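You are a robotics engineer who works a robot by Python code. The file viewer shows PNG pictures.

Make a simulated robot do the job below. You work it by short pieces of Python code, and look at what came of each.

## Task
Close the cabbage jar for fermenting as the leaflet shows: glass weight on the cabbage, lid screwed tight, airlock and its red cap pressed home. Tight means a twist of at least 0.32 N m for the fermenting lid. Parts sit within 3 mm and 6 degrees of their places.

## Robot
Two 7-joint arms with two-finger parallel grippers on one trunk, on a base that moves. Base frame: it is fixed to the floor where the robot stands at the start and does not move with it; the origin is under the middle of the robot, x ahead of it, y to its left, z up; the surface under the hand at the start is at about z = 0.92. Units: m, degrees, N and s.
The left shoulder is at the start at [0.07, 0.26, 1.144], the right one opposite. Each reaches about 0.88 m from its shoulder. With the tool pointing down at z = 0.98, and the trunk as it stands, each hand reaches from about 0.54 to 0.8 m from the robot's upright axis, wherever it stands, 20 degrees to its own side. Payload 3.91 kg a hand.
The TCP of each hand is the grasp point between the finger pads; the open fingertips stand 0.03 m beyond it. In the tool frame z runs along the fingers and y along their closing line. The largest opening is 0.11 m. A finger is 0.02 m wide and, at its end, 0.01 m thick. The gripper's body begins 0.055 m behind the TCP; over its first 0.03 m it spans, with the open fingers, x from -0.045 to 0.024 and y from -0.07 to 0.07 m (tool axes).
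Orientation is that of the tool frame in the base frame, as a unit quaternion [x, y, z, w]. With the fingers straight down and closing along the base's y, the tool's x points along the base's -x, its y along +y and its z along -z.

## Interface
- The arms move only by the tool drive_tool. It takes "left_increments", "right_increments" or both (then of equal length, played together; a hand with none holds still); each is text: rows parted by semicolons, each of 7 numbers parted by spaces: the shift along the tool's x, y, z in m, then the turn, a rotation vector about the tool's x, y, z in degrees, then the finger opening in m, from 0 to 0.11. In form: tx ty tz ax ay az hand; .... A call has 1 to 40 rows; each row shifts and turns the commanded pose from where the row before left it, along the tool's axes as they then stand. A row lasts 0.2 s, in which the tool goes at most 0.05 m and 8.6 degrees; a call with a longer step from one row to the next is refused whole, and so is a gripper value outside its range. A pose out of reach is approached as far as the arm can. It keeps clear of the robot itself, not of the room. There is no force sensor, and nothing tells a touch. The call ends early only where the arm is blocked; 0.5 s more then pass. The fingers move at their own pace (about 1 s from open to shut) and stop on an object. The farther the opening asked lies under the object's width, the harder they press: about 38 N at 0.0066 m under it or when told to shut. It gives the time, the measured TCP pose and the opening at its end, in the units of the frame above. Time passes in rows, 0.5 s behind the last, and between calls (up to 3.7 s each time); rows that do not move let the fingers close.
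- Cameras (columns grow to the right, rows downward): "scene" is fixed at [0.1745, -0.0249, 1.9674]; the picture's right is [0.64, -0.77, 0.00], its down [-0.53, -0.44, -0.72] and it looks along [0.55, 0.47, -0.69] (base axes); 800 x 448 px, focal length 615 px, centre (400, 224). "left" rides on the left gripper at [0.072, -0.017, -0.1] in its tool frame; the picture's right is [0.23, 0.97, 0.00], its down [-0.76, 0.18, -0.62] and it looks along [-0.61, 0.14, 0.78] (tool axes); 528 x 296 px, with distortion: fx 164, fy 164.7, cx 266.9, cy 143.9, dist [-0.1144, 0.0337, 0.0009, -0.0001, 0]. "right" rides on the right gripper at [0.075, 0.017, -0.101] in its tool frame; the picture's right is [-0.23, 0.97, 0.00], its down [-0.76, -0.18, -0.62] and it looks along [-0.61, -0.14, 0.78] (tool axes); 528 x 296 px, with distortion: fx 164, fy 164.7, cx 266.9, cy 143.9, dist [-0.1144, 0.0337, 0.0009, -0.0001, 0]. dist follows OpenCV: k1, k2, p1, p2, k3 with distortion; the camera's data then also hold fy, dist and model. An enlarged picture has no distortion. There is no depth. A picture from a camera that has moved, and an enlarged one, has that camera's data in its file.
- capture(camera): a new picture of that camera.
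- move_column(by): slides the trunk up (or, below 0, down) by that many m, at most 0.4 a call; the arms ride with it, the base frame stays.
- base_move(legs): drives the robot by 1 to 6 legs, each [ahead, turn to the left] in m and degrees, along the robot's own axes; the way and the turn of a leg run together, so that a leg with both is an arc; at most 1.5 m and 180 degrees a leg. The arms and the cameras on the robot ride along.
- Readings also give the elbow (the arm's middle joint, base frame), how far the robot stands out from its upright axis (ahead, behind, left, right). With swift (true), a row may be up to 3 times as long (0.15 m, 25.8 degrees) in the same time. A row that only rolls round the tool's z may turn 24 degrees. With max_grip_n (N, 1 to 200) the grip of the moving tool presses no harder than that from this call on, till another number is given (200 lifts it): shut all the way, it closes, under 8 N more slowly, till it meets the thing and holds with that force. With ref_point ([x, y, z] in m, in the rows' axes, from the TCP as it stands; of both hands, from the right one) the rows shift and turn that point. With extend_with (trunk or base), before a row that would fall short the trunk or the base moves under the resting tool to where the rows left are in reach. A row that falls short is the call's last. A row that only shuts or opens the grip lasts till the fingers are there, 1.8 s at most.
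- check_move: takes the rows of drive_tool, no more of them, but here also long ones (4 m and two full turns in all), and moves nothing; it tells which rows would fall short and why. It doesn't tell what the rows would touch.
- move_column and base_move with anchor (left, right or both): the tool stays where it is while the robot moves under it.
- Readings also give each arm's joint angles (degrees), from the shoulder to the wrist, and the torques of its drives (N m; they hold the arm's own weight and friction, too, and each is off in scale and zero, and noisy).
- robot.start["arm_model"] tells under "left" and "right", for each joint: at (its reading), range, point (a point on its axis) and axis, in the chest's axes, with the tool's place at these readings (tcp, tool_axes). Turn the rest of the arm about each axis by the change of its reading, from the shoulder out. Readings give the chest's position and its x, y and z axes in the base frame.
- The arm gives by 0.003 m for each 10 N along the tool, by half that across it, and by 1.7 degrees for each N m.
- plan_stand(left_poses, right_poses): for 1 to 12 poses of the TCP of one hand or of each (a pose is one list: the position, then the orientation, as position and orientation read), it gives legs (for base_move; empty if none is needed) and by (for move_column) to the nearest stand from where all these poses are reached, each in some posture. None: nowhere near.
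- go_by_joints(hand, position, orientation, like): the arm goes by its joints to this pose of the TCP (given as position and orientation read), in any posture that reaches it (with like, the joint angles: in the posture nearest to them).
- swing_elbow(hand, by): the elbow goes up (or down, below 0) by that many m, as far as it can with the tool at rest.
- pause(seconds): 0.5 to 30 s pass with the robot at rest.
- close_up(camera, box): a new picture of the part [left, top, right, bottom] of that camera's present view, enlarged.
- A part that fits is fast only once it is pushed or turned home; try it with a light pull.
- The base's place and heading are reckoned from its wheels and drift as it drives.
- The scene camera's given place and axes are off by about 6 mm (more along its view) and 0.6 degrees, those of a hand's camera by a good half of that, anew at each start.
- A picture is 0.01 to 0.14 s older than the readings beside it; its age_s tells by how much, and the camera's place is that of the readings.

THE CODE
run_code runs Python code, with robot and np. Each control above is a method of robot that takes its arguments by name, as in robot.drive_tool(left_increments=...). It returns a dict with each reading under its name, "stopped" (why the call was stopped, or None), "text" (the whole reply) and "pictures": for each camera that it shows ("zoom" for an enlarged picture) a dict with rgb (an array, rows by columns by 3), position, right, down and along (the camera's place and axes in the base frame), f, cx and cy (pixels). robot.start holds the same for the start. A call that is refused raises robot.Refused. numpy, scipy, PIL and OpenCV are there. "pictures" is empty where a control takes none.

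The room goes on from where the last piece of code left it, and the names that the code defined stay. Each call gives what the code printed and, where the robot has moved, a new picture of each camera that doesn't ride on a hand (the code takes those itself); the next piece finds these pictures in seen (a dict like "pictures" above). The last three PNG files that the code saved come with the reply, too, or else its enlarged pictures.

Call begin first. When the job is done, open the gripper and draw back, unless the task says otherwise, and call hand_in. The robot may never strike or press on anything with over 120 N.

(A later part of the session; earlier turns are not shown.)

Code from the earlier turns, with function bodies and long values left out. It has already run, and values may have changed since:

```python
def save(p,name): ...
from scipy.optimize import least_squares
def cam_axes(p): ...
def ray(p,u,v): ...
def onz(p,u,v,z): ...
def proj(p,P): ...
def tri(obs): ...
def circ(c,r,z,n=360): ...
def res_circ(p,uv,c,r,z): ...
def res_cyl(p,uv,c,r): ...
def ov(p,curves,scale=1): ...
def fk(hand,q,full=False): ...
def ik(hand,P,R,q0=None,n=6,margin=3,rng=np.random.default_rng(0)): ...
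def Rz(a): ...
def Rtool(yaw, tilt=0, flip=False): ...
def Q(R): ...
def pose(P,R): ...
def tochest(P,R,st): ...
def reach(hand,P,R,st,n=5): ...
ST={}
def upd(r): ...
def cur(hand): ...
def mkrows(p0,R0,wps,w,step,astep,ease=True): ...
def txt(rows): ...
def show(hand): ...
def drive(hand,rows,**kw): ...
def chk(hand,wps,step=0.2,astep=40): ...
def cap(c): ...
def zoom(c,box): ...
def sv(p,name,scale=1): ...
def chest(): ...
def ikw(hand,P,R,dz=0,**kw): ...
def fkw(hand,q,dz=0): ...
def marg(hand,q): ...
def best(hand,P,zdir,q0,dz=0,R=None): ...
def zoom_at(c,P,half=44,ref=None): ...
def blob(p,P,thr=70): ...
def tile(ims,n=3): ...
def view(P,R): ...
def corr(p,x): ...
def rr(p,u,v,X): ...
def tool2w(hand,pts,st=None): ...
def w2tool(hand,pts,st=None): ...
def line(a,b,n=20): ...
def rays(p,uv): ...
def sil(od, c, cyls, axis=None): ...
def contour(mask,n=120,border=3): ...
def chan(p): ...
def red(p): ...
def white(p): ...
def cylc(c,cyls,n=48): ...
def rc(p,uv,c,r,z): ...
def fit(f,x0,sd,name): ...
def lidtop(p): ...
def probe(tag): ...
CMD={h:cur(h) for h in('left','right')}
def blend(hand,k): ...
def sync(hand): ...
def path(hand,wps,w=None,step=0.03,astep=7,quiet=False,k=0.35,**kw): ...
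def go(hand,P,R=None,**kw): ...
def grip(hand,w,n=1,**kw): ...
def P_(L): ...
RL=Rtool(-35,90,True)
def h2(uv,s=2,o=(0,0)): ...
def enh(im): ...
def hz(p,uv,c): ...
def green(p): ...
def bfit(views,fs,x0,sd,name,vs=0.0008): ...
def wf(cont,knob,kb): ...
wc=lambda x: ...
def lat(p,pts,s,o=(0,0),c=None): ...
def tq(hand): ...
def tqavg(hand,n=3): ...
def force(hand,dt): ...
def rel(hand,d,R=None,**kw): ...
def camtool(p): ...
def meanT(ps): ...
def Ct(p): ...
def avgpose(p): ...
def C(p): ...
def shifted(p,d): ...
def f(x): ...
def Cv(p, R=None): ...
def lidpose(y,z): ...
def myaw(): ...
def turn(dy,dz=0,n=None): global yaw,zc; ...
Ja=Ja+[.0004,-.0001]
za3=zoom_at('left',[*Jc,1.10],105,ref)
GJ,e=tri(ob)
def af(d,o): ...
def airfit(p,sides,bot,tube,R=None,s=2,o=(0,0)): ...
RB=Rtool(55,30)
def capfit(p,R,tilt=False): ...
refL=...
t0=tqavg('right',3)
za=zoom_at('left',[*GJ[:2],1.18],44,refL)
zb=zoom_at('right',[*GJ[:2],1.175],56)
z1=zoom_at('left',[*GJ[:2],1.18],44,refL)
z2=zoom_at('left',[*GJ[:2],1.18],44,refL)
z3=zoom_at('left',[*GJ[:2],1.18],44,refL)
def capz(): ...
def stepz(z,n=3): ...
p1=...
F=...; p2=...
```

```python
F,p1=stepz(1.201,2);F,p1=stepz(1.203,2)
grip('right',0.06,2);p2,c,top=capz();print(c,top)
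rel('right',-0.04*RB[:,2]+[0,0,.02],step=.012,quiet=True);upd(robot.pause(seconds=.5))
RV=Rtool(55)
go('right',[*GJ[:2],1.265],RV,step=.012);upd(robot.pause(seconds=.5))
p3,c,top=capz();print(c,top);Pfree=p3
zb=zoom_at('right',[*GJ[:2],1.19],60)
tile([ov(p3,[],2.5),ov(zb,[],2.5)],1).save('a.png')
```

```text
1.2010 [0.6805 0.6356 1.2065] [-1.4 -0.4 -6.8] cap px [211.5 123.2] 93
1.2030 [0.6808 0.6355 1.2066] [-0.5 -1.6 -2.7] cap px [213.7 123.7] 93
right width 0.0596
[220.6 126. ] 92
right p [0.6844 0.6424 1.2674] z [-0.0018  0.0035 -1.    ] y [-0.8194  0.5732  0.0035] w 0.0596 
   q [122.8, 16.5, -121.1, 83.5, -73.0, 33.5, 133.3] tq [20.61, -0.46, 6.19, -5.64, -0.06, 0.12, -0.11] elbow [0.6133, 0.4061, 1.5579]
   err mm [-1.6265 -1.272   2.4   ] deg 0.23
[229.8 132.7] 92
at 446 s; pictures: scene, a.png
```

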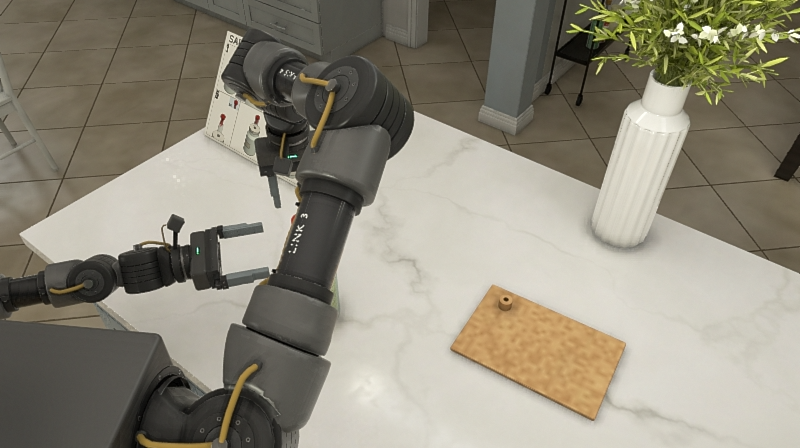

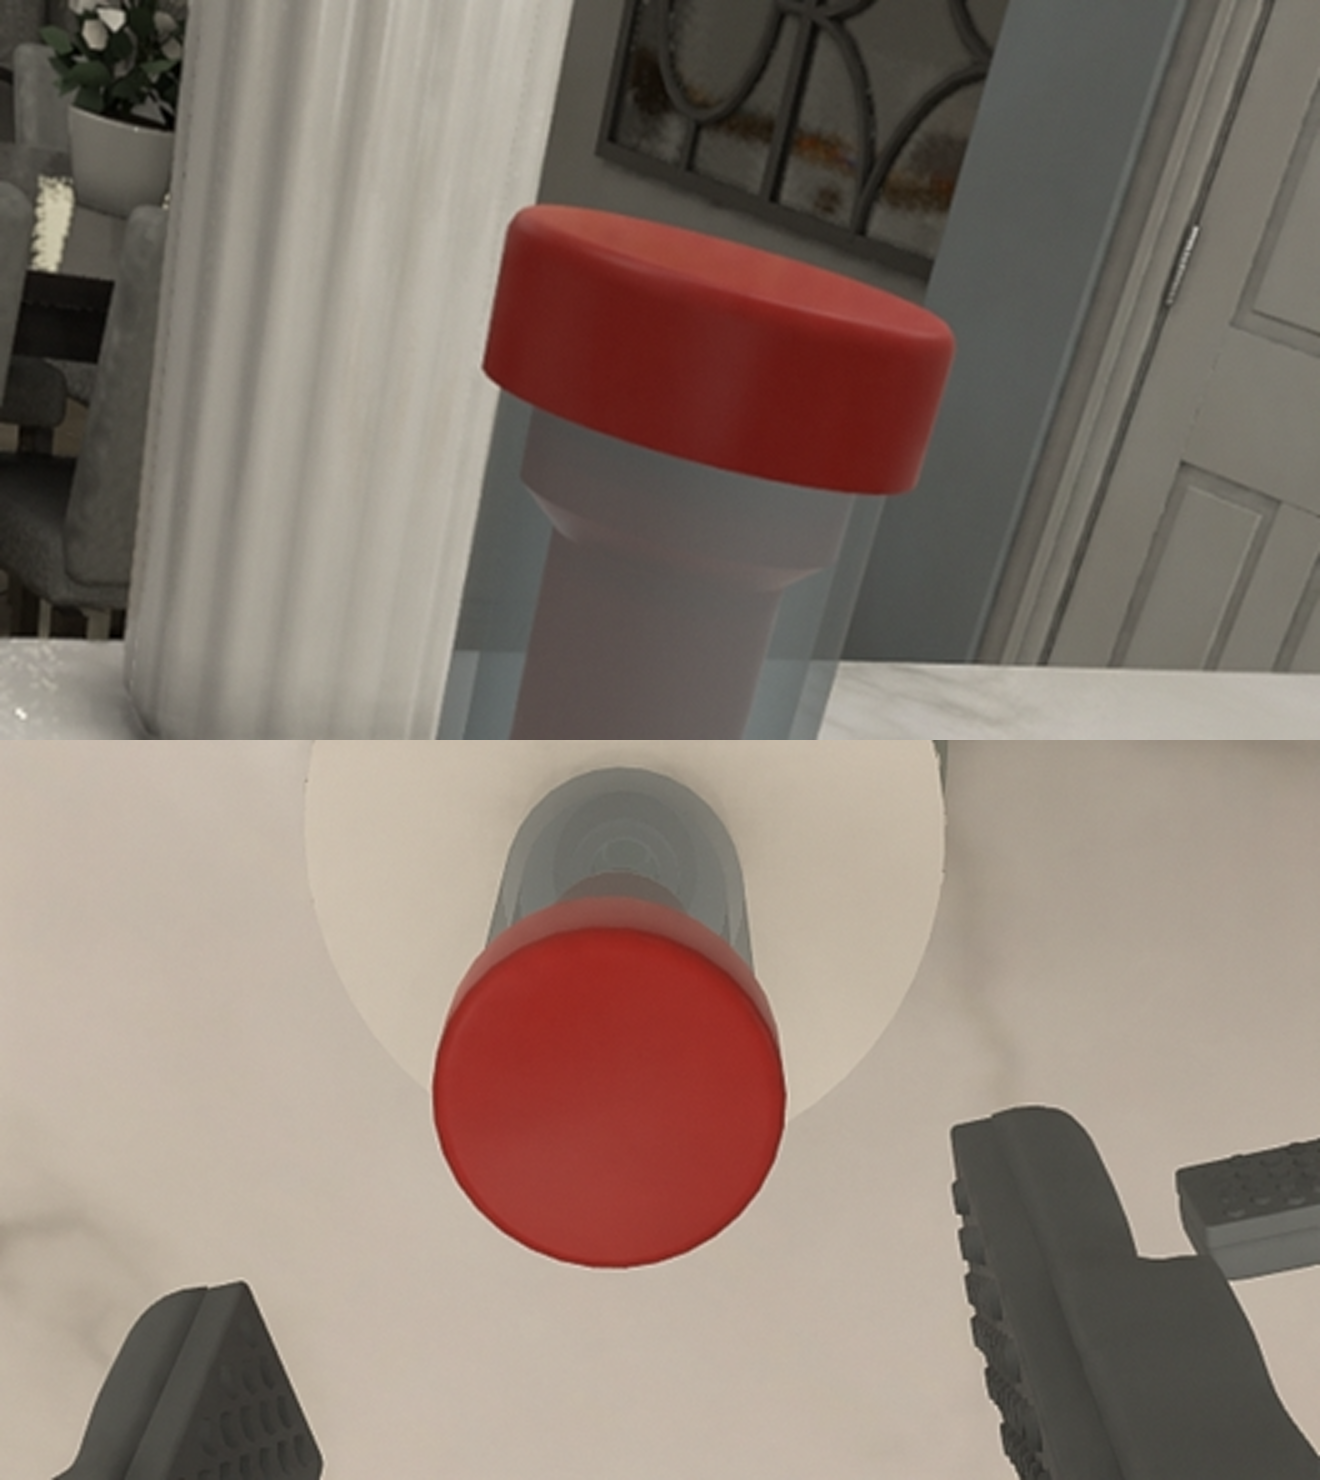

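```python
upd(robot.pause(seconds=.5));show('right');show('left')
q=Cv(zb,RV);c=contour(red(zb),100);d=np.array([ray(q,u,v)[1] for u,v in c])
s=least_squares(lambda x:sil((q['position'],d),x,[(.018,x[2]-.0125,x[2],.001)])*1000,[0,0,-.072],loss='cauchy',f_scale=.2,x_scale=.001);print('cap top - tcp',s.x*1000)
grip('right',0.0,max_grip_n=15)
rel('right',[s.x[0],s.x[1],s.x[2]+0.03+0.007],step=.008);upd(robot.pause(seconds=.5))
t0=tqavg('right',4)
pa=zoom_at('left',[*GJ[:2],1.19],50,refL);pb=zoom_at('right',[*GJ[:2],1.19],60)
tile([ov(pa,[],2),ov(pb,[],2)],1).save('a.png')
```

```text
right p [0.6845 0.6438 1.2672] z [-0.0018  0.0035 -1.    ] y [-0.8194  0.5732  0.0035] w 0.0596 
   q [122.8, 16.6, -121.0, 83.6, -73.0, 33.3, 133.3] tq [19.65, -0.23, 5.21, -6.25, 0.03, 0.28, -0.21] elbow [0.6133, 0.4061, 1.5579]
left p [0.6025 0.7004 1.134 ] z [ 0.8212 -0.5706  0.0004] y [-0.5706 -0.8212  0.0013] w 0.1098 
   q [51.0, 20.9, -77.1, 96.1, -0.3, -1.3, -126.1] tq [16.83, -0.49, 11.61, 5.34, 1.79, 0.78, 0.02] elbow [0.1784, 0.9704, 1.1483]
cap top - tcp [  2.8481  -0.3192 -74.9739]
right width 0.0001
right p [0.688  0.6432 1.2279] z [-0.0018  0.0035 -1.    ] y [-0.8194  0.5732  0.0035] w 0.0001 
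   q [119.8, 17.1, -122.3, 85.1, -69.6, 30.2, 135.2] tq [20.61, -0.39, 6.37, -5.58, -0.04, 0.07, -0.17] elbow [0.6213, 0.4053, 1.5377]
   err mm [-0.3053  0.2924  0.0339] deg 0.15
at 453 s; pictures: scene, a.png
```

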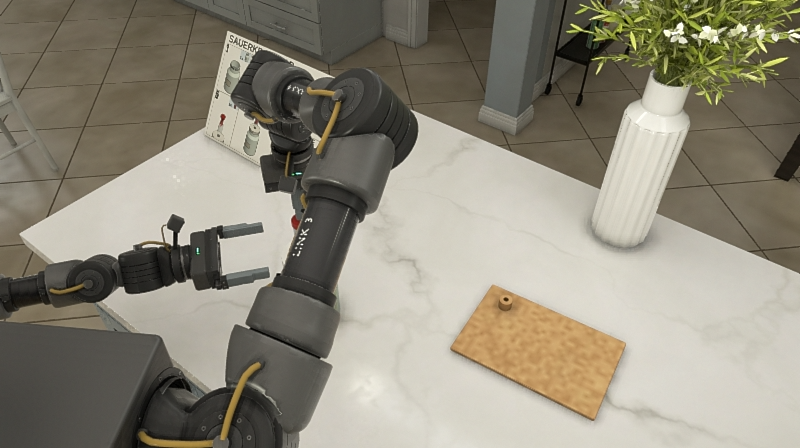

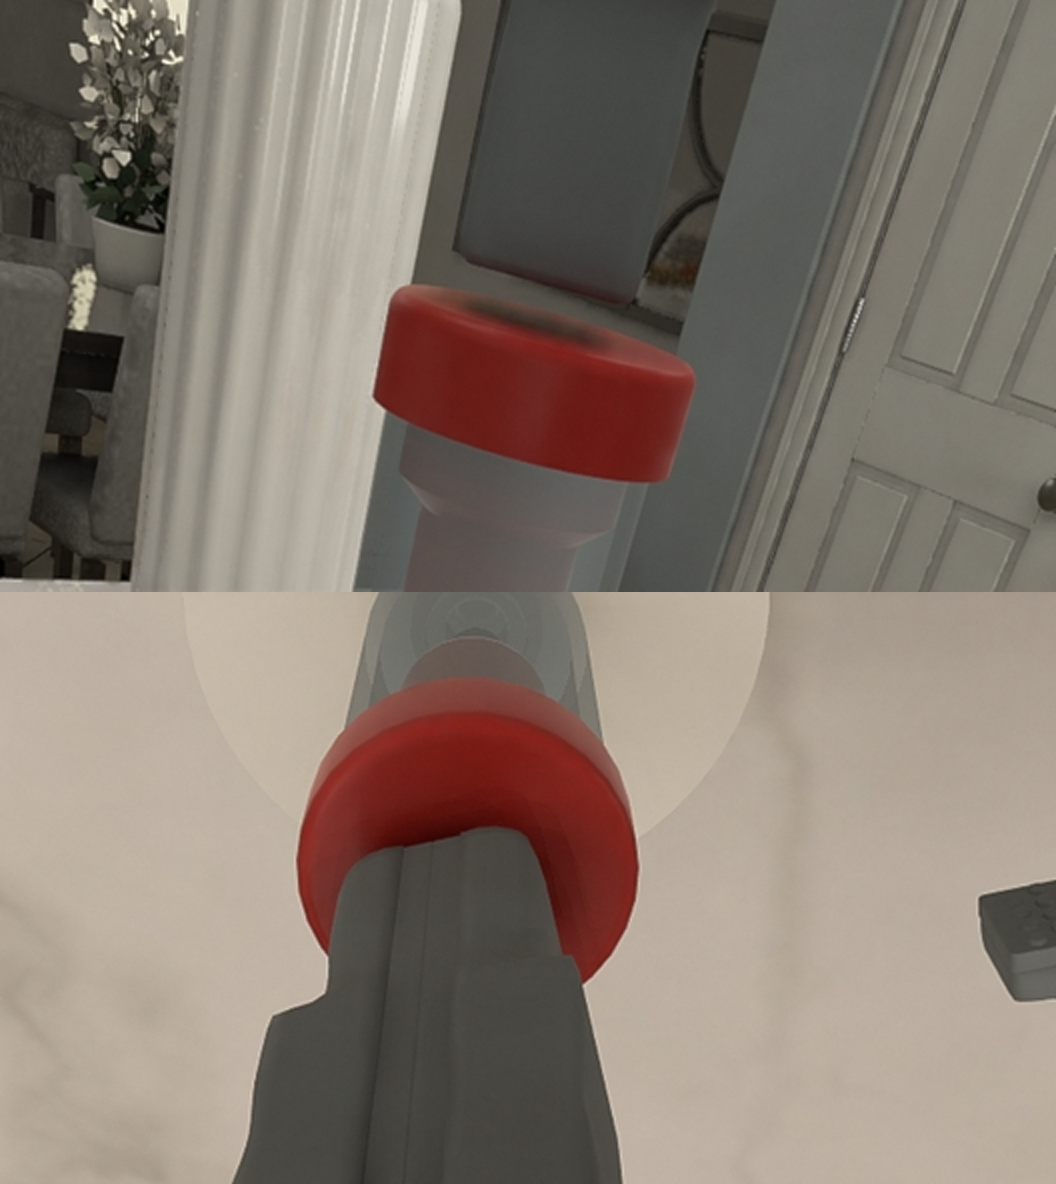

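```python
def lidpx():
    return zoom_at('left',[*GJ[:2],1.14],100,refL)
w0=lidpx()
z=CMD['right'][0][2]
for dz in (.004,.002,.002,.002,.002,.002,.002,.002,.002):
    z-=dz;F,p1=stepz(z,2)
    if F[2]<-26 or np.hypot(*F[:2])>6:break
w1=lidpx();upd(robot.pause(seconds=1))
go('right',[*CMD['right'][0][:2],1.24],step=.004,k=0);upd(robot.pause(seconds=.5))
p2,c,top=capz();print(c,top);w2=lidpx()
tile([ov(w0,[],1.5),ov(w1,[],1.5),ov(w2,[],1.5),ov(p2,[],1.5)],2).save('a.png')
```

```text
1.2239 [0.6875 0.6446 1.2259] [ 0.2  0.1 -0.3] cap px [229.7 132.4] 93
1.2219 [0.6873 0.6443 1.2256] [-1.3 -0.4 -4.2] cap px [230. 132.] 92
1.2199 [0.6873 0.6444 1.2255] [-0.8  0.5 -6.7] cap px [228.8 133.2] 93
1.2179 [0.6872 0.6444 1.2255] [ -1.1   0.8 -10.2] cap px [228.  133.8] 94
1.2159 [0.6872 0.6444 1.2255] [ -1.5   0.9 -13.7] cap px [227.6 135. ] 95
1.2139 [0.6871 0.6445 1.2255] [ -2.1   0.9 -17.3] cap px [226.3 135.7] 94
1.2119 [0.6883 0.6429 1.225 ] [ -2.8   1.2 -20.9] cap px [225.6 136.9] 96
1.2099 [0.6882 0.6429 1.2249] [ -4.1   1.3 -24.5] cap px [224.8 137.7] 96
1.2079 [0.6881 0.6429 1.2249] [ -4.8   1.8 -28.9] cap px [224.2 138.8] 98
right p [0.6878 0.6431 1.2414] z [-0.0035 -0.0018 -1.    ] y [-0.8204  0.5718  0.0018] w 0.0001 
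   q [120.6, 16.8, -121.6, 83.9, -71.5, 31.4, 134.0] tq [21.42, -0.96, 5.61, -6.31, -0.15, 0.34, -0.1] elbow [0.6225, 0.41, 1.5453]
   err mm [-0.5053  0.1924  1.4   ] deg 0.27
[229.  134.7] 94
at 465 s; pictures: scene, a.png
```

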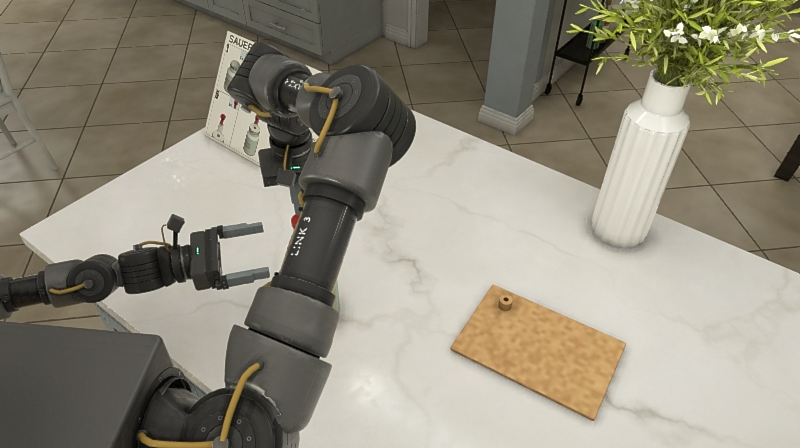

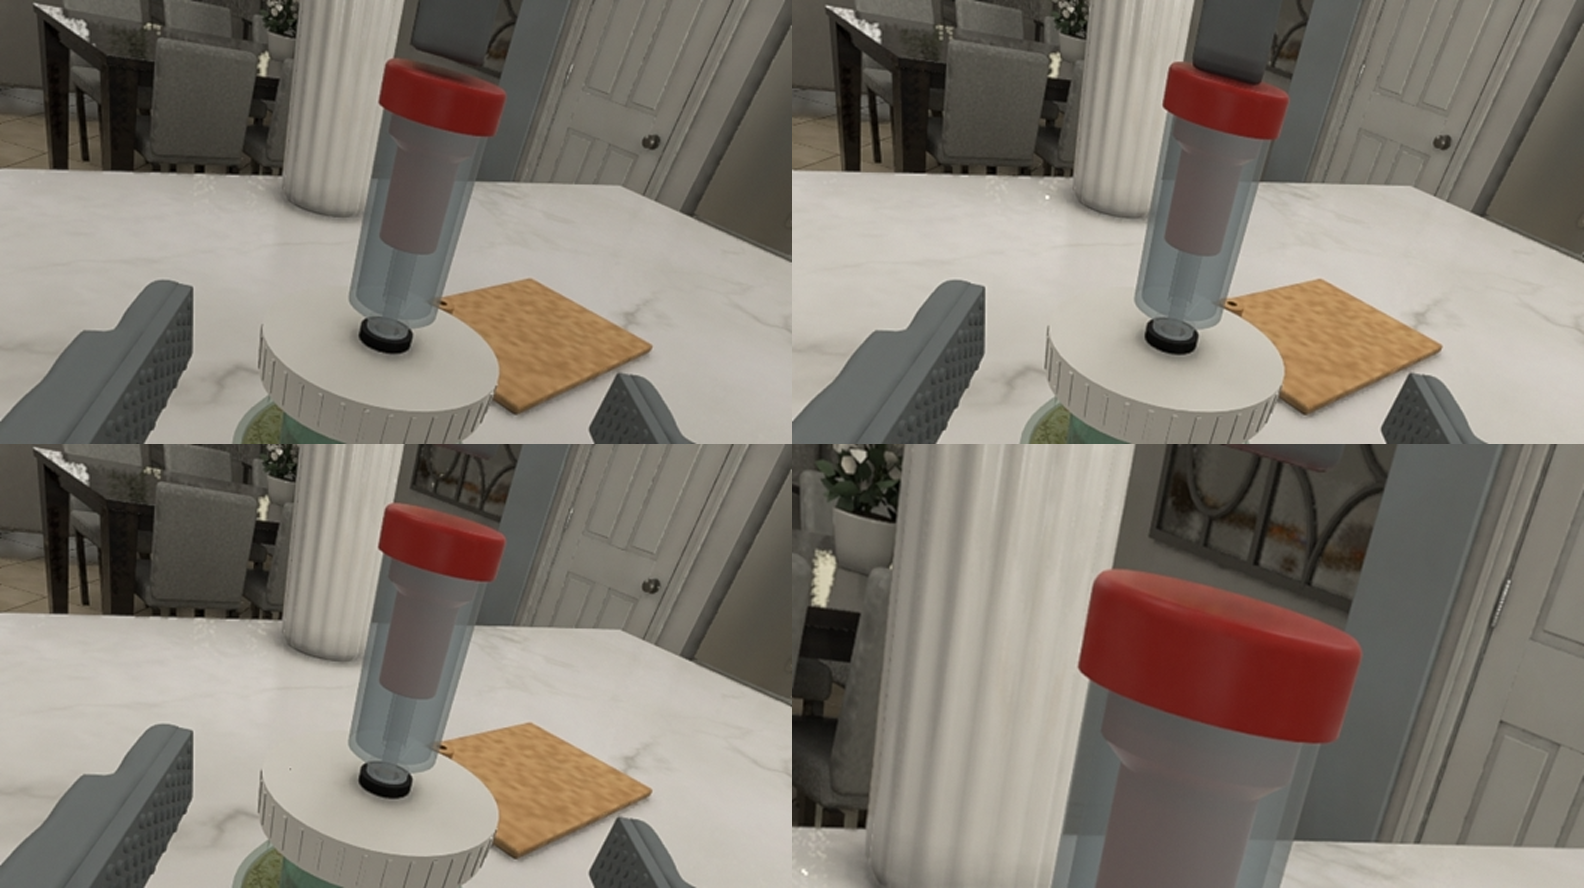

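```python
grip('right',0.055,2);upd(robot.pause(seconds=.5))
def capoff():
    p=zoom_at('right',[*GJ[:2],1.19],66);q=Cv(p,RV);c=contour(red(p),100);d=np.array([ray(q,u,v)[1] for u,v in c])
    z0=1.1955-cur('right')[0][2]
    s=least_squares(lambda x:np.r_[sil((q['position'],d),x,[(.0183,x[2]-.0125,x[2],.001)])*1000,(x[2]-z0)/.002],[0,0,z0],loss='cauchy',f_scale=.2,x_scale=.001);print('cap top - tcp',s.x*1000,'tool',s.x@RV*1000);return s.x,p
x,p=capoff()
rel('right',[x[0],x[1],1.2155-CMD['right'][0][2]],step=.006,quiet=True);upd(robot.pause(seconds=.5))
x,p=capoff()
if np.hypot(*x[:2])>.0005:
    rel('right',[x[0],x[1],0],quiet=True);upd(robot.pause(seconds=.5));x,p=capoff()
t0=tqavg('right',5);pa,c,top=capz();print('open',c,top)
grip('right',0.042,1)
grip('right',0.0,2,max_grip_n=1);upd(robot.pause(seconds=2));print(ST['right_gripper_width'],force('right',tqavg('right',3)-t0))
pb,c,top=capz();print('shut',c,top)
tile([ov(pa,[],1.5),ov(pb,[],1.5),ov(p,[],1.5),ov(zoom_at('right',[*GJ[:2],1.19],66),[],1.5)],2).save('a.png')
```

```text
right width 0.055
cap top - tcp [ -2.8436  -1.6732 -46.3998] tool [ 3.0016  1.3697 46.3998]
cap top - tcp [ -0.7026   0.4683 -21.3783] tool [ 0.0193  0.8441 21.3783]
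cap top - tcp [  0.44     0.2198 -22.2366] tool [-0.4324 -0.2344 22.2366]
open [223.3 131.5] 93
right width 0.0431
right width 0.038
0.038 [0.1953 0.426  0.2767]
shut [223.2 133.1] 92
at 477 s; pictures: scene, a.png
```

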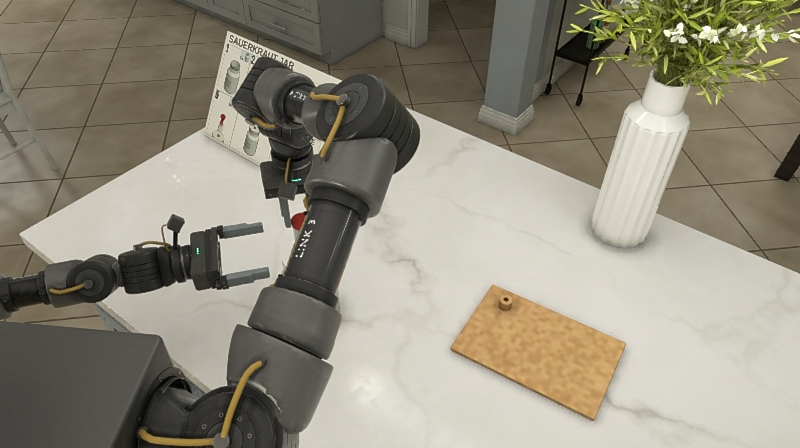

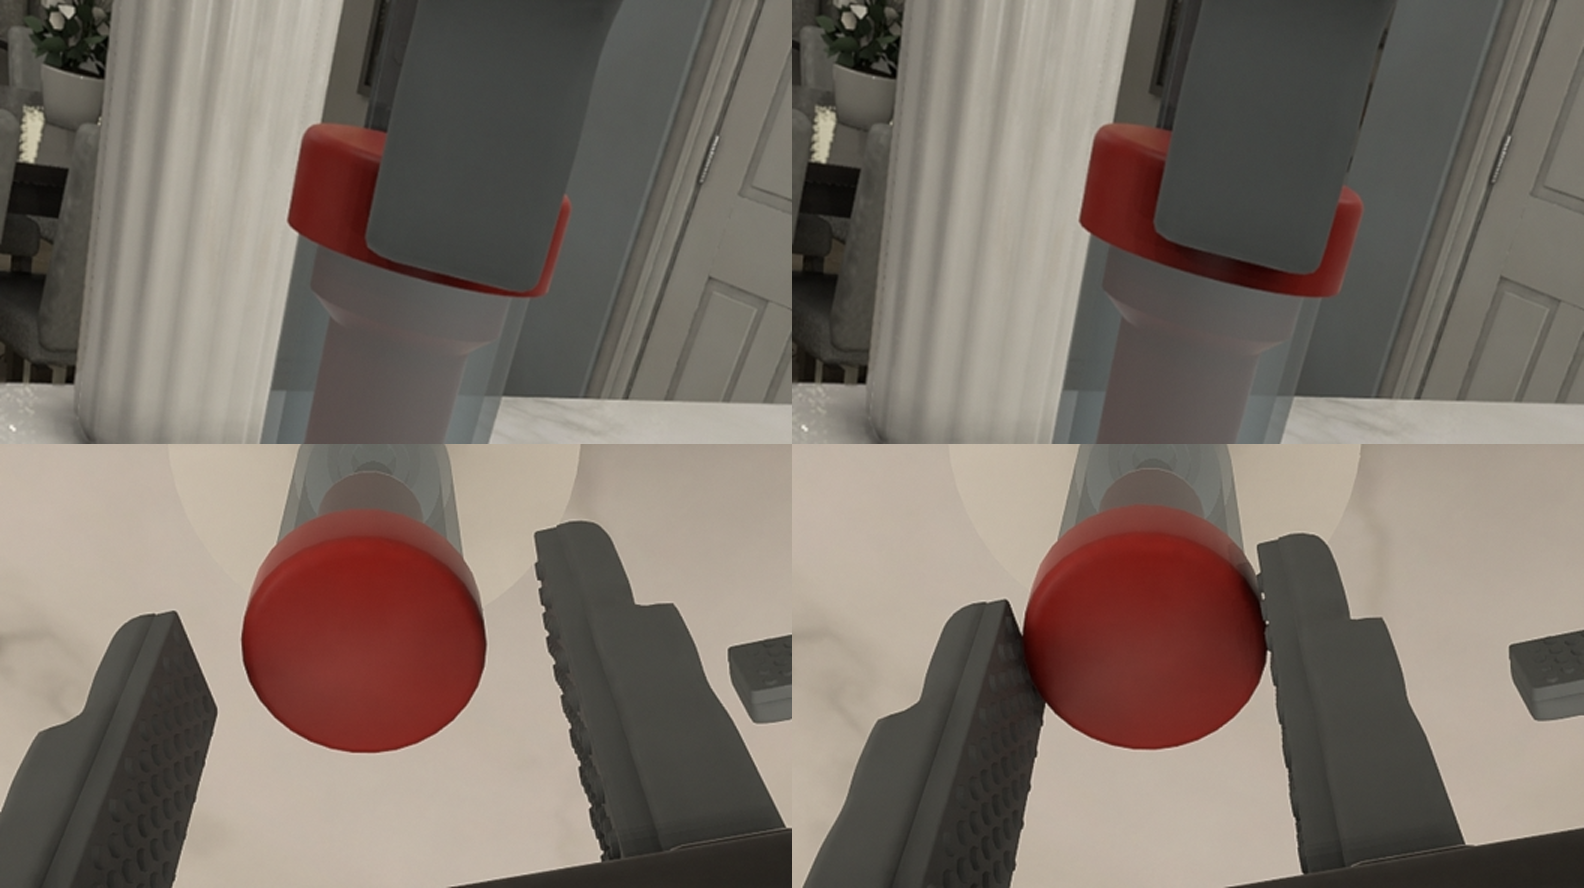

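```python
grip('right',0.0,2,max_grip_n=2);upd(robot.pause(seconds=2));print(ST['right_gripper_width'],force('right',tqavg('right',3)-t0))
pb,c,top=capz();print('shut',c,top)
z=CMD['right'][0][2];ims=[pb]
for i in range(5):
    z+=.001;F,p1=stepz(z,4);print('   w',ST['right_gripper_width']);ims.append(p1)
    m=red(p1);t=int(np.nonzero(m[:,:260])[0].min())
    if t<top-5 or F[2]>3:break
tile([ov(p,[],2)[130:480,330:830] for p in ims],3).save('a.png')
```

```text
right width 0.038
0.038 [ 0.0154  0.3094 -0.1557]
shut [223.1 133.3] 93
1.2165 [0.6855 0.6419 1.2167] [-0.8 -0.6  1.9] cap px [225.7 132.2] 91
   w 0.038
1.2175 [0.6853 0.6419 1.2181] [-0.7  1.1  2.6] cap px [224.5 134. ] 92
   w 0.0378
1.2185 [0.6851 0.6423 1.2179] [-1.9  0.9  2.1] cap px [226.7 133.6] 92
   w 0.0378
1.2195 [0.6857 0.6422 1.2205] [-1.1 -0.   2.2] cap px [228.2 133.3] 90
   w 0.0378
1.2205 [0.6859 0.6417 1.2198] [0.4 0.3 2. ] cap px [226.8 134.2] 92
   w 0.0378
at 490 s; pictures: scene, a.png
```

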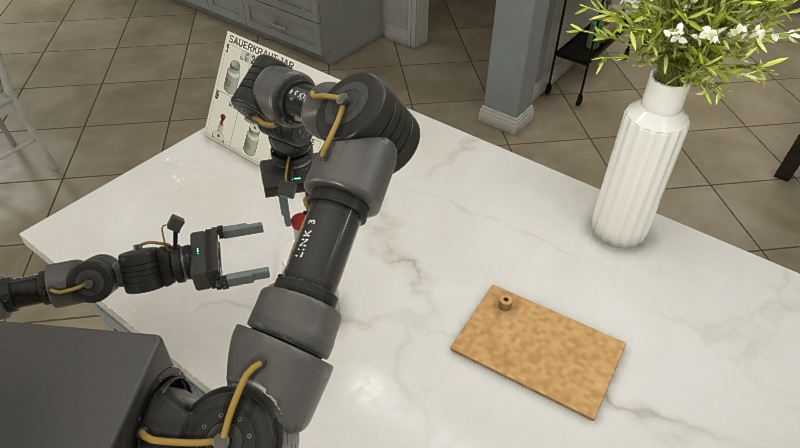

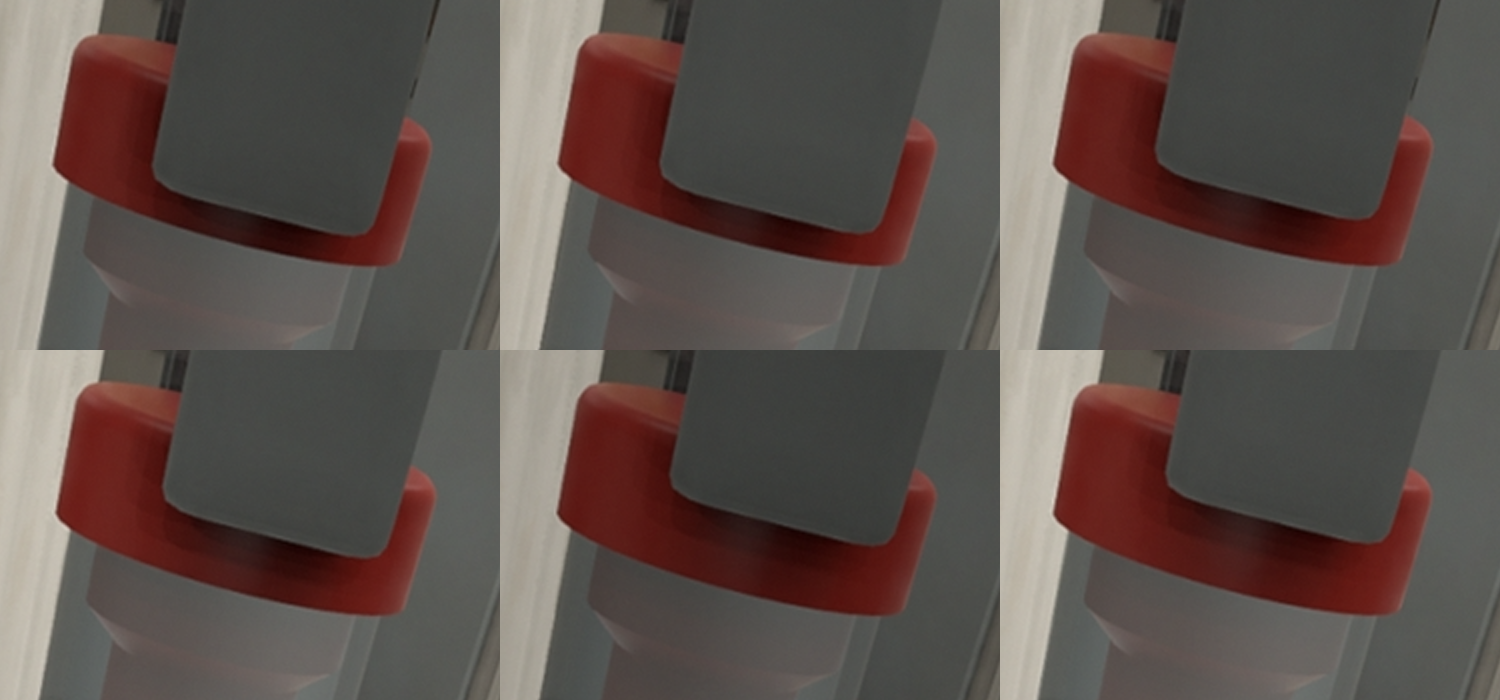

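```python
grip('right',0.055,2,max_grip_n=15)
rel('right',[0,0,.022],step=.008,quiet=True);upd(robot.pause(seconds=.5))
x,p=capoff()
grip('right',0.0)
rel('right',[x[0],x[1],1.229-CMD['right'][0][2]],step=.005,quiet=True);t0=tqavg('right',3)
z=1.229
for dz in (.004,.003,.003,.003,.003,.002,.002):
    z-=dz;F,p1=stepz(z,2)
    if F[2]<-24 or np.hypot(*F[:2])>6:break
upd(robot.pause(seconds=1))
go('right',[*CMD['right'][0][:2],1.235],step=.003,k=0,quiet=True)
go('right',[*CMD['right'][0][:2],1.285],step=.015,k=0);grip('right',0.11,2,max_grip_n=200)
p2,c,top=capz();print(c,top);w2=lidpx()
tile([ov(w2,[],2),ov(p2,[],2)],1).save('a.png')
```

```text
right width 0.0546
cap top - tcp [  1.2719   0.6904 -49.1059] tool [-1.2951 -0.6459 49.1059]
right width 0.0001
1.2250 [0.6859 0.642  1.2273] [-0.1 -0.2 -0. ] cap px [229.4 133.2] 92
1.2220 [0.6862 0.6424 1.2235] [-0.   0.2 -2.8] cap px [229.2 132.8] 92
1.2190 [0.6859 0.6424 1.2234] [-1.6  0.7 -8.5] cap px [227.7 133.9] 93
1.2160 [0.6857 0.6424 1.2234] [ -1.9   0.8 -13.5] cap px [226.8 135.4] 95
1.2130 [0.6858 0.6428 1.2246] [ -3.    0.9 -20.2] cap px [225.8 136.7] 96
1.2110 [0.6857 0.6428 1.2246] [ -3.5   1.5 -24.2] cap px [224.9 137.8] 96
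right p [0.6862 0.6425 1.2869] z [-0.0018  0.0035 -1.    ] y [-0.8194  0.5732  0.0035] w 0.0001 
   q [125.2, 15.7, -122.2, 82.0, -73.8, 36.4, 131.7] tq [19.77, -1.13, 5.12, -6.23, -0.13, 0.33, -0.23] elbow [0.6044, 0.408, 1.5722]
   err mm [0.169  0.1069 1.9   ] deg 0.15
right width 0.1101
[229.2 133.7] 92
at 510 s; pictures: scene, a.png
```

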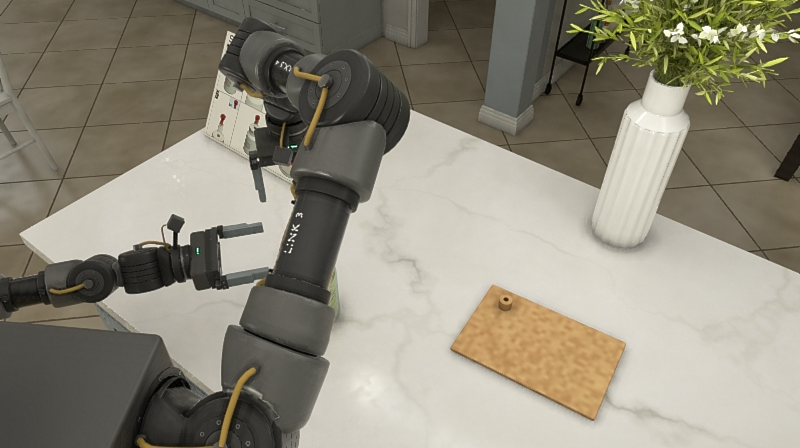

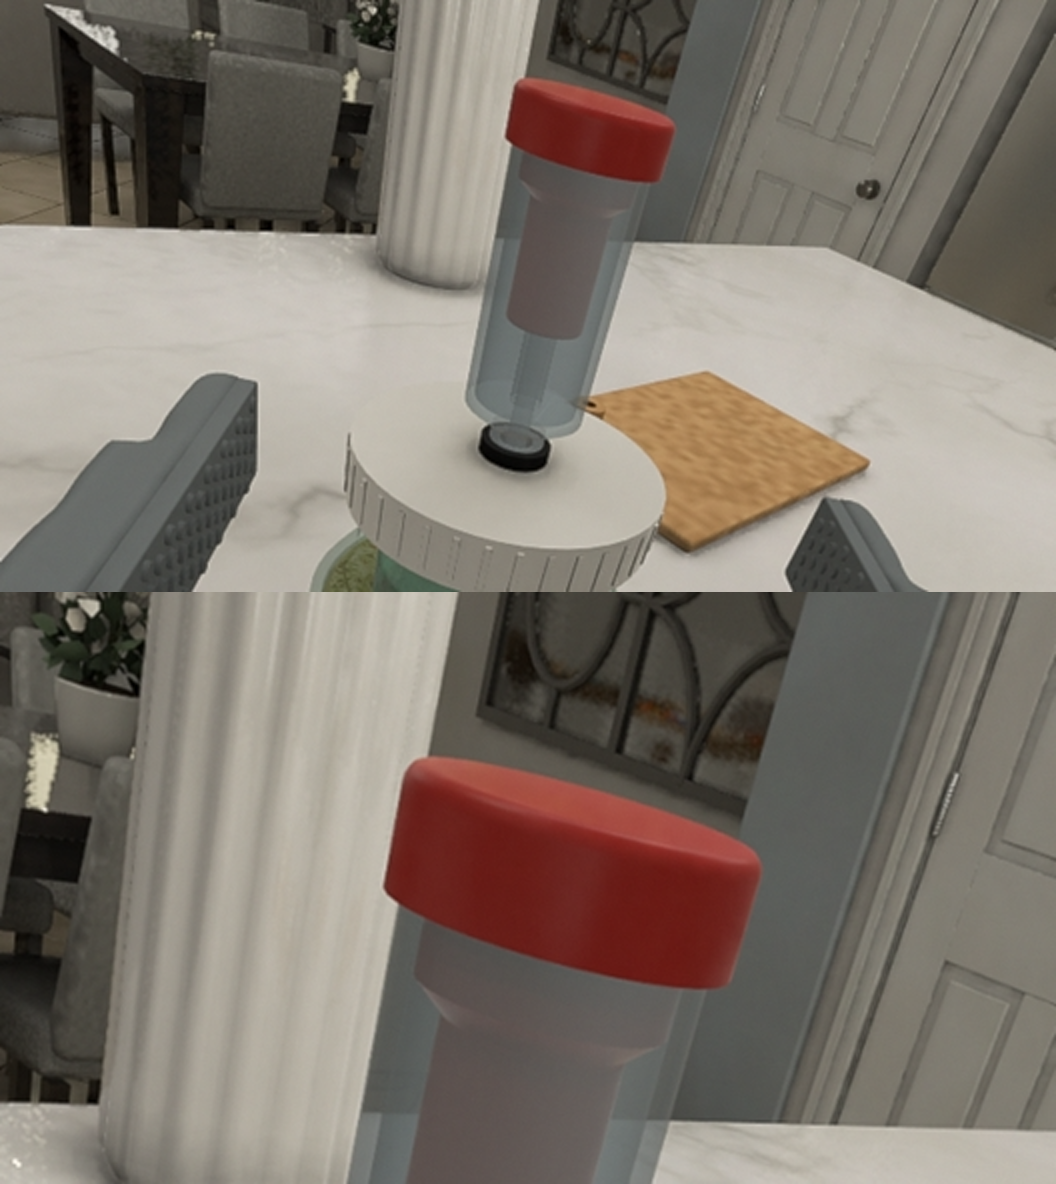

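```python
wp=[(np.array([.70,.50,1.29]),Rtool(50,5)),(np.array([.74,.22,1.18]),Rtool(5,15))]
r=chk('right',wp)
if 'short' not in r['text']: path('right',wp,step=.03)
go('left',np.r_[Ja,1.03]-0.11*RL[:,2],RL,step=.02,quiet=True);upd(robot.pause(seconds=.7))
fa=zoom_at('left',[*Ja,1.085],66)
fs=zoom('scene',[240,205,385,340])
tile([enh(ov(fa,[],2.5)),ov(fs,[],1.65)],1).save('a.png')
```

```text
right hand would fall short: row 3 (row 3: joint 3, 5 at its end (1 is at the shoulder); short by 0.028 m and 4.0 degrees; another posture of the arm reaches the last pose; with extend_with the robot looks for a place from which the rows are in reach)
at 513 s; pictures: scene, a.png
```

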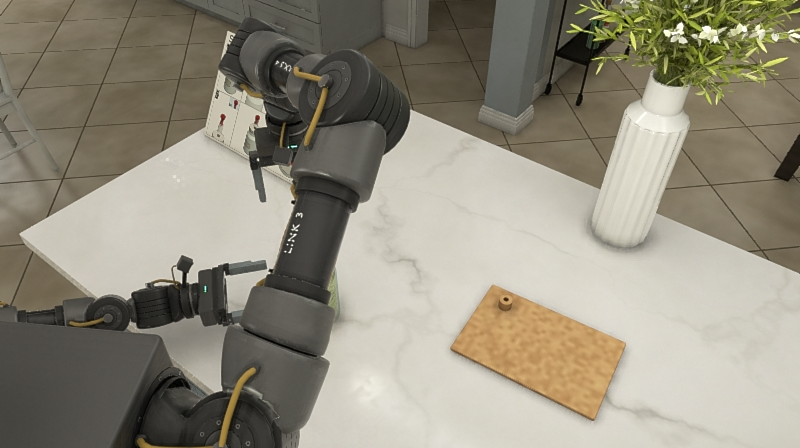

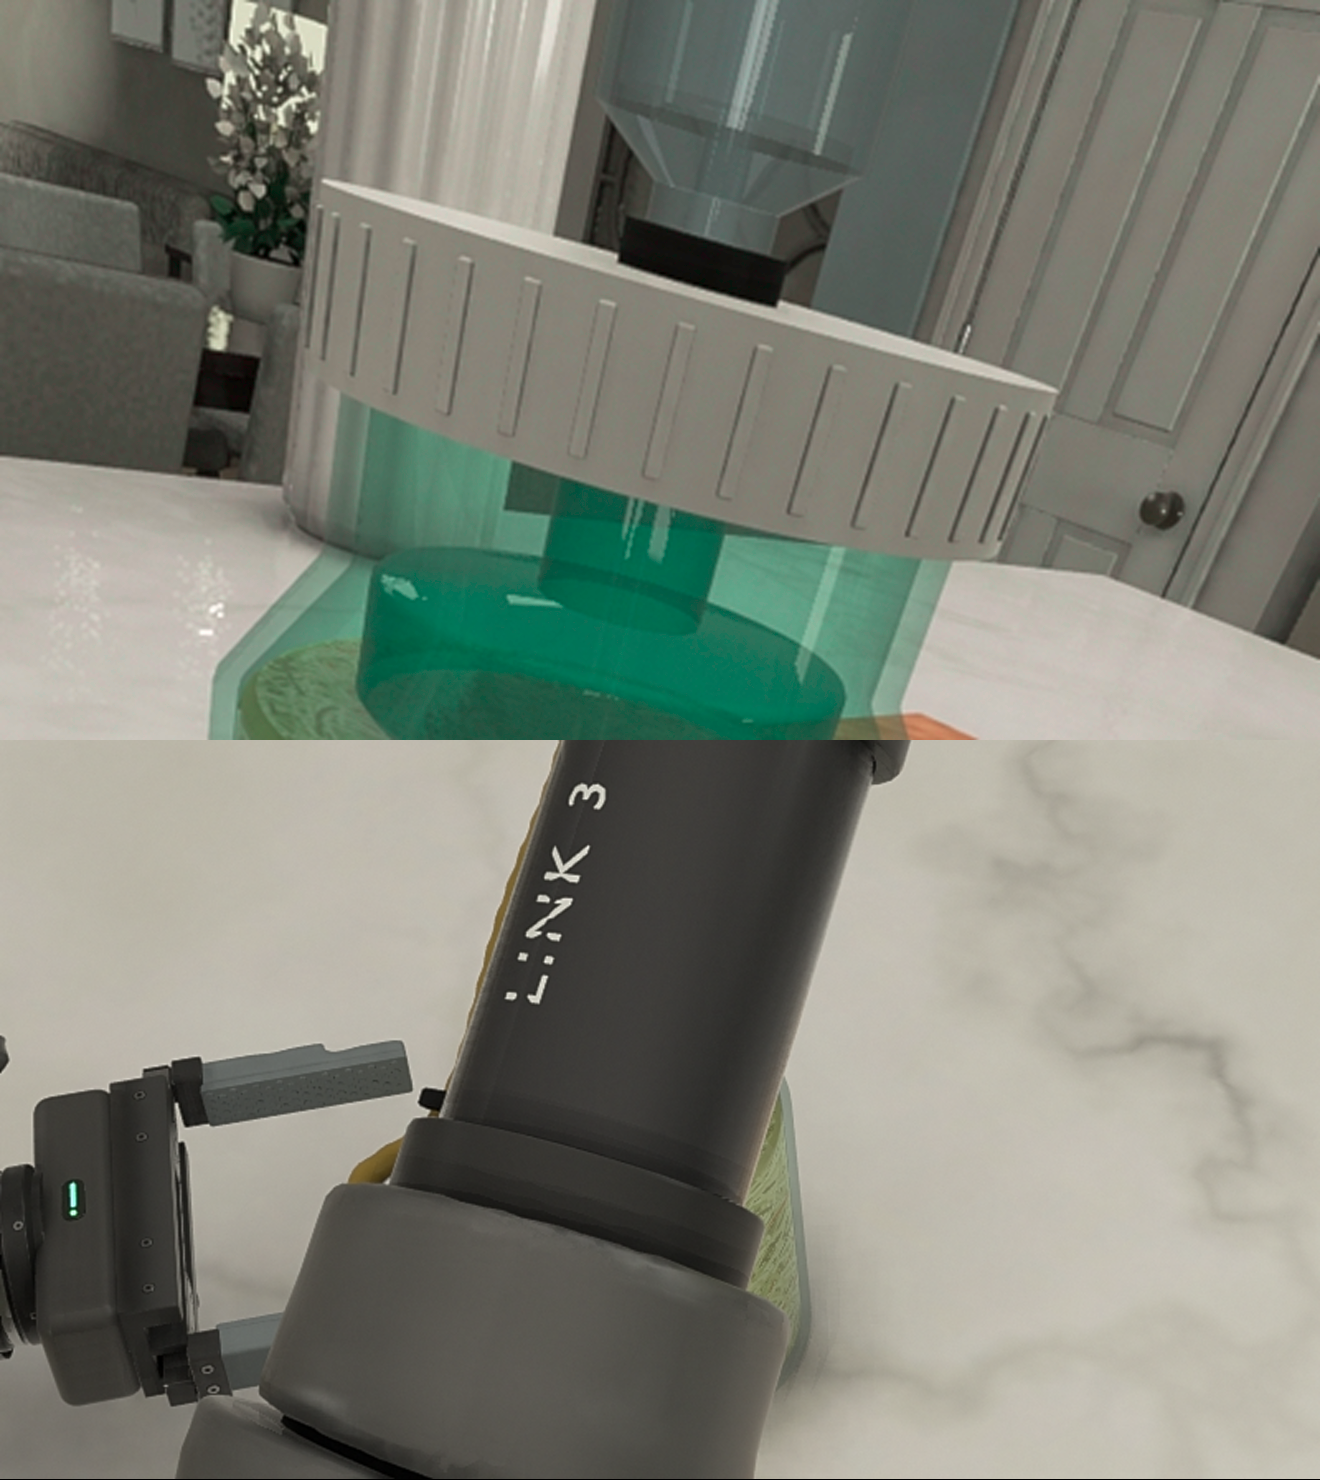

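```python
for nm,pts in dict(neck=[(322,548),(901,712)],weight=[(357,685),(846,700)],lid=[(322,181),(1059,391)],airlock=[(597,97),(861,179)]).items():
    a=lat(fa,pts,2.5,c=GJ);print(nm,'centre mm %.1f'%(1000*a[:,0].mean()),'z',a[:,1])
def ribang(p,uv,s):
    o,d=ray(C(p),*h2(uv,s));o2=o[:2]-GJ[:2];A=d[:2]@d[:2];B=o2@d[:2];t=(-B-np.sqrt(B*B-A*(o2@o2-.047**2)))/A;P=o2+t*d[:2];return np.degrees(np.arctan2(P[1],P[0]))%10
print('rib phase after tightening',[round(ribang(za3,u,2),1) for u in [(460,163),(530,183),(597,203)]],'now',[round(ribang(fa,u,2.5),1) for u in [(607,303),(686,326),(763,348)]])
wp=[(np.array([.73,.52,1.29]),Rtool(45,15)),(np.array([.80,.40,1.24]),Rtool(25,30)),(np.array([.86,.24,1.15]),Rtool(5,30))]
r=chk('right',wp)
if 'short' not in r['text']: path('right',wp,step=.03)
go('left',np.r_[Ja,1.17]-0.25*RL[:,2],RL,step=.025);upd(robot.pause(seconds=2))
fs=zoom('scene',[240,205,385,340]);fl=zoom_at('left',[*Ja,1.08],130)
tile([ov(fs,[],1.4),ov(fl,[],2.1)],1).save('a.png')
```

```text
neck centre mm -0.4 z [1.064  1.0622]
weight centre mm -0.8 z [1.0472 1.0613]
lid centre mm -0.0 z [1.1023 1.1016]
airlock centre mm -0.2 z [1.1165 1.1158]
rib phase after tightening [np.float64(8.3), np.float64(8.0), np.float64(7.5)] now [np.float64(9.2), np.float64(9.0), np.float64(8.6)]
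every row is in reach
right p [0.8599 0.2395 1.1521] z [ 0.4915  0.0442 -0.8698] y [-0.0925  0.9957 -0.0017] w 0.1101 
   q [122.1, 79.4, -125.2, 101.2, -65.9, -17.8, 137.5] tq [10.74, -10.13, 8.17, -2.92, 0.53, -0.21, -0.11] elbow [0.5869, 0.043, 1.4041]
   err mm [-0.1 -0.5  2.1] deg 0.54
left p [0.4796 0.7854 1.1708] z [ 0.8184 -0.5747 -0.0054] y [-0.5747 -0.8184  0.0017] w 0.1098 
   q [49.0, 44.1, -73.9, 117.2, -1.4, 0.6, -121.5] tq [13.89, 3.64, 11.64, 4.47, 1.93, 0.7, 0.02] elbow [0.0531, 1.0435, 1.1858]
   err mm [-1.112  -0.9941  0.8   ] deg 0.33
at 521 s; pictures: scene, a.png
```

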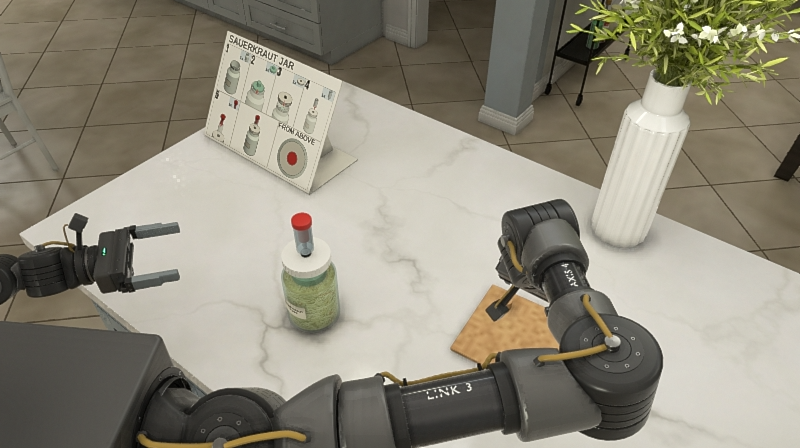

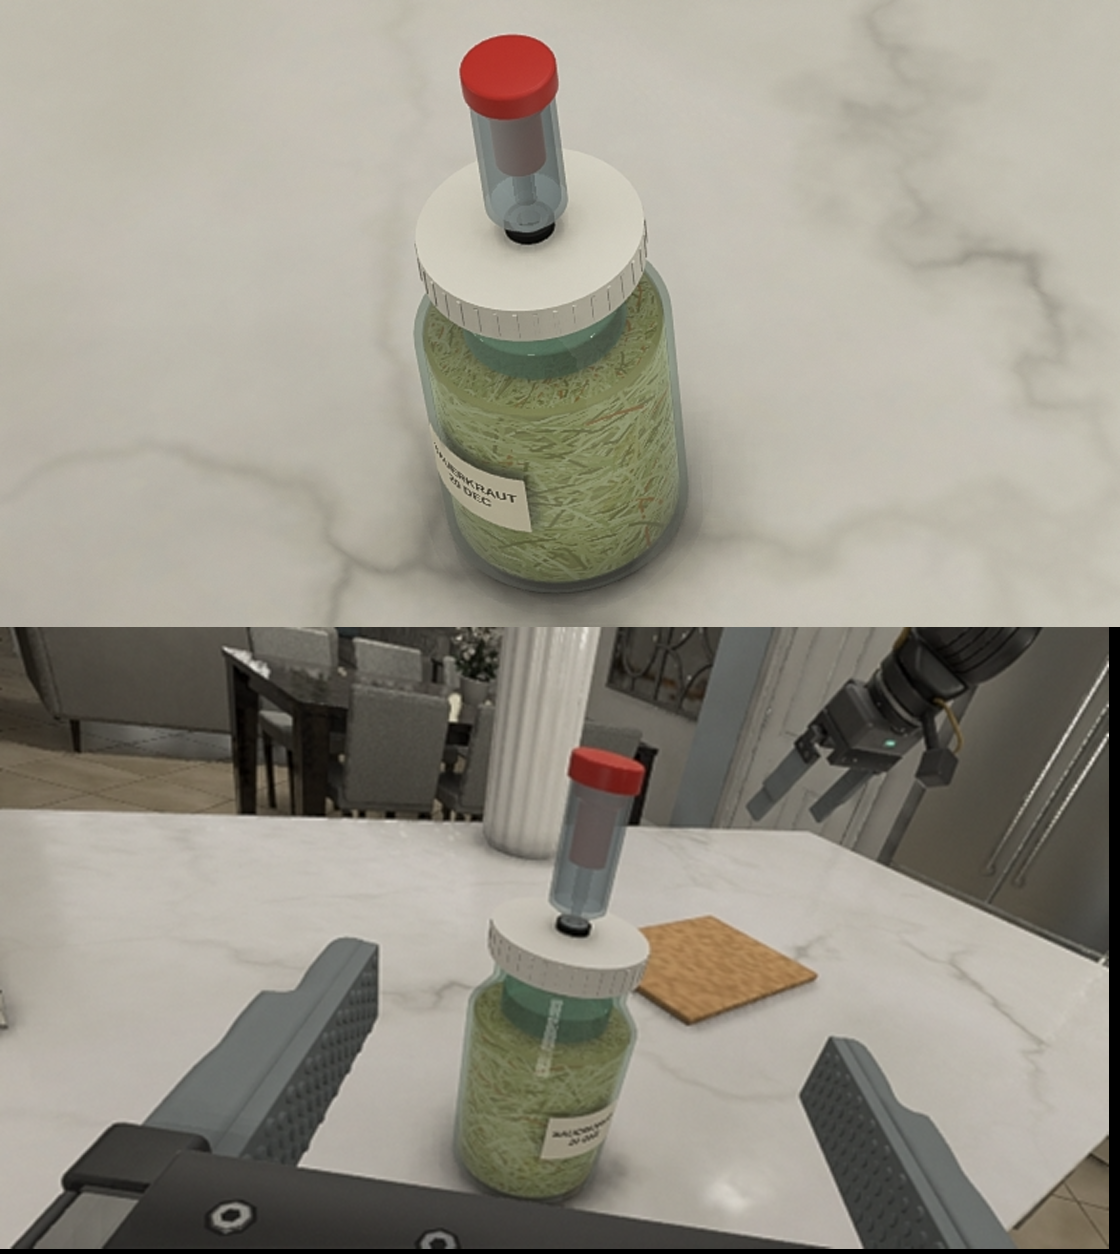

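Request:
hand_in()

```text
Handed in.
```

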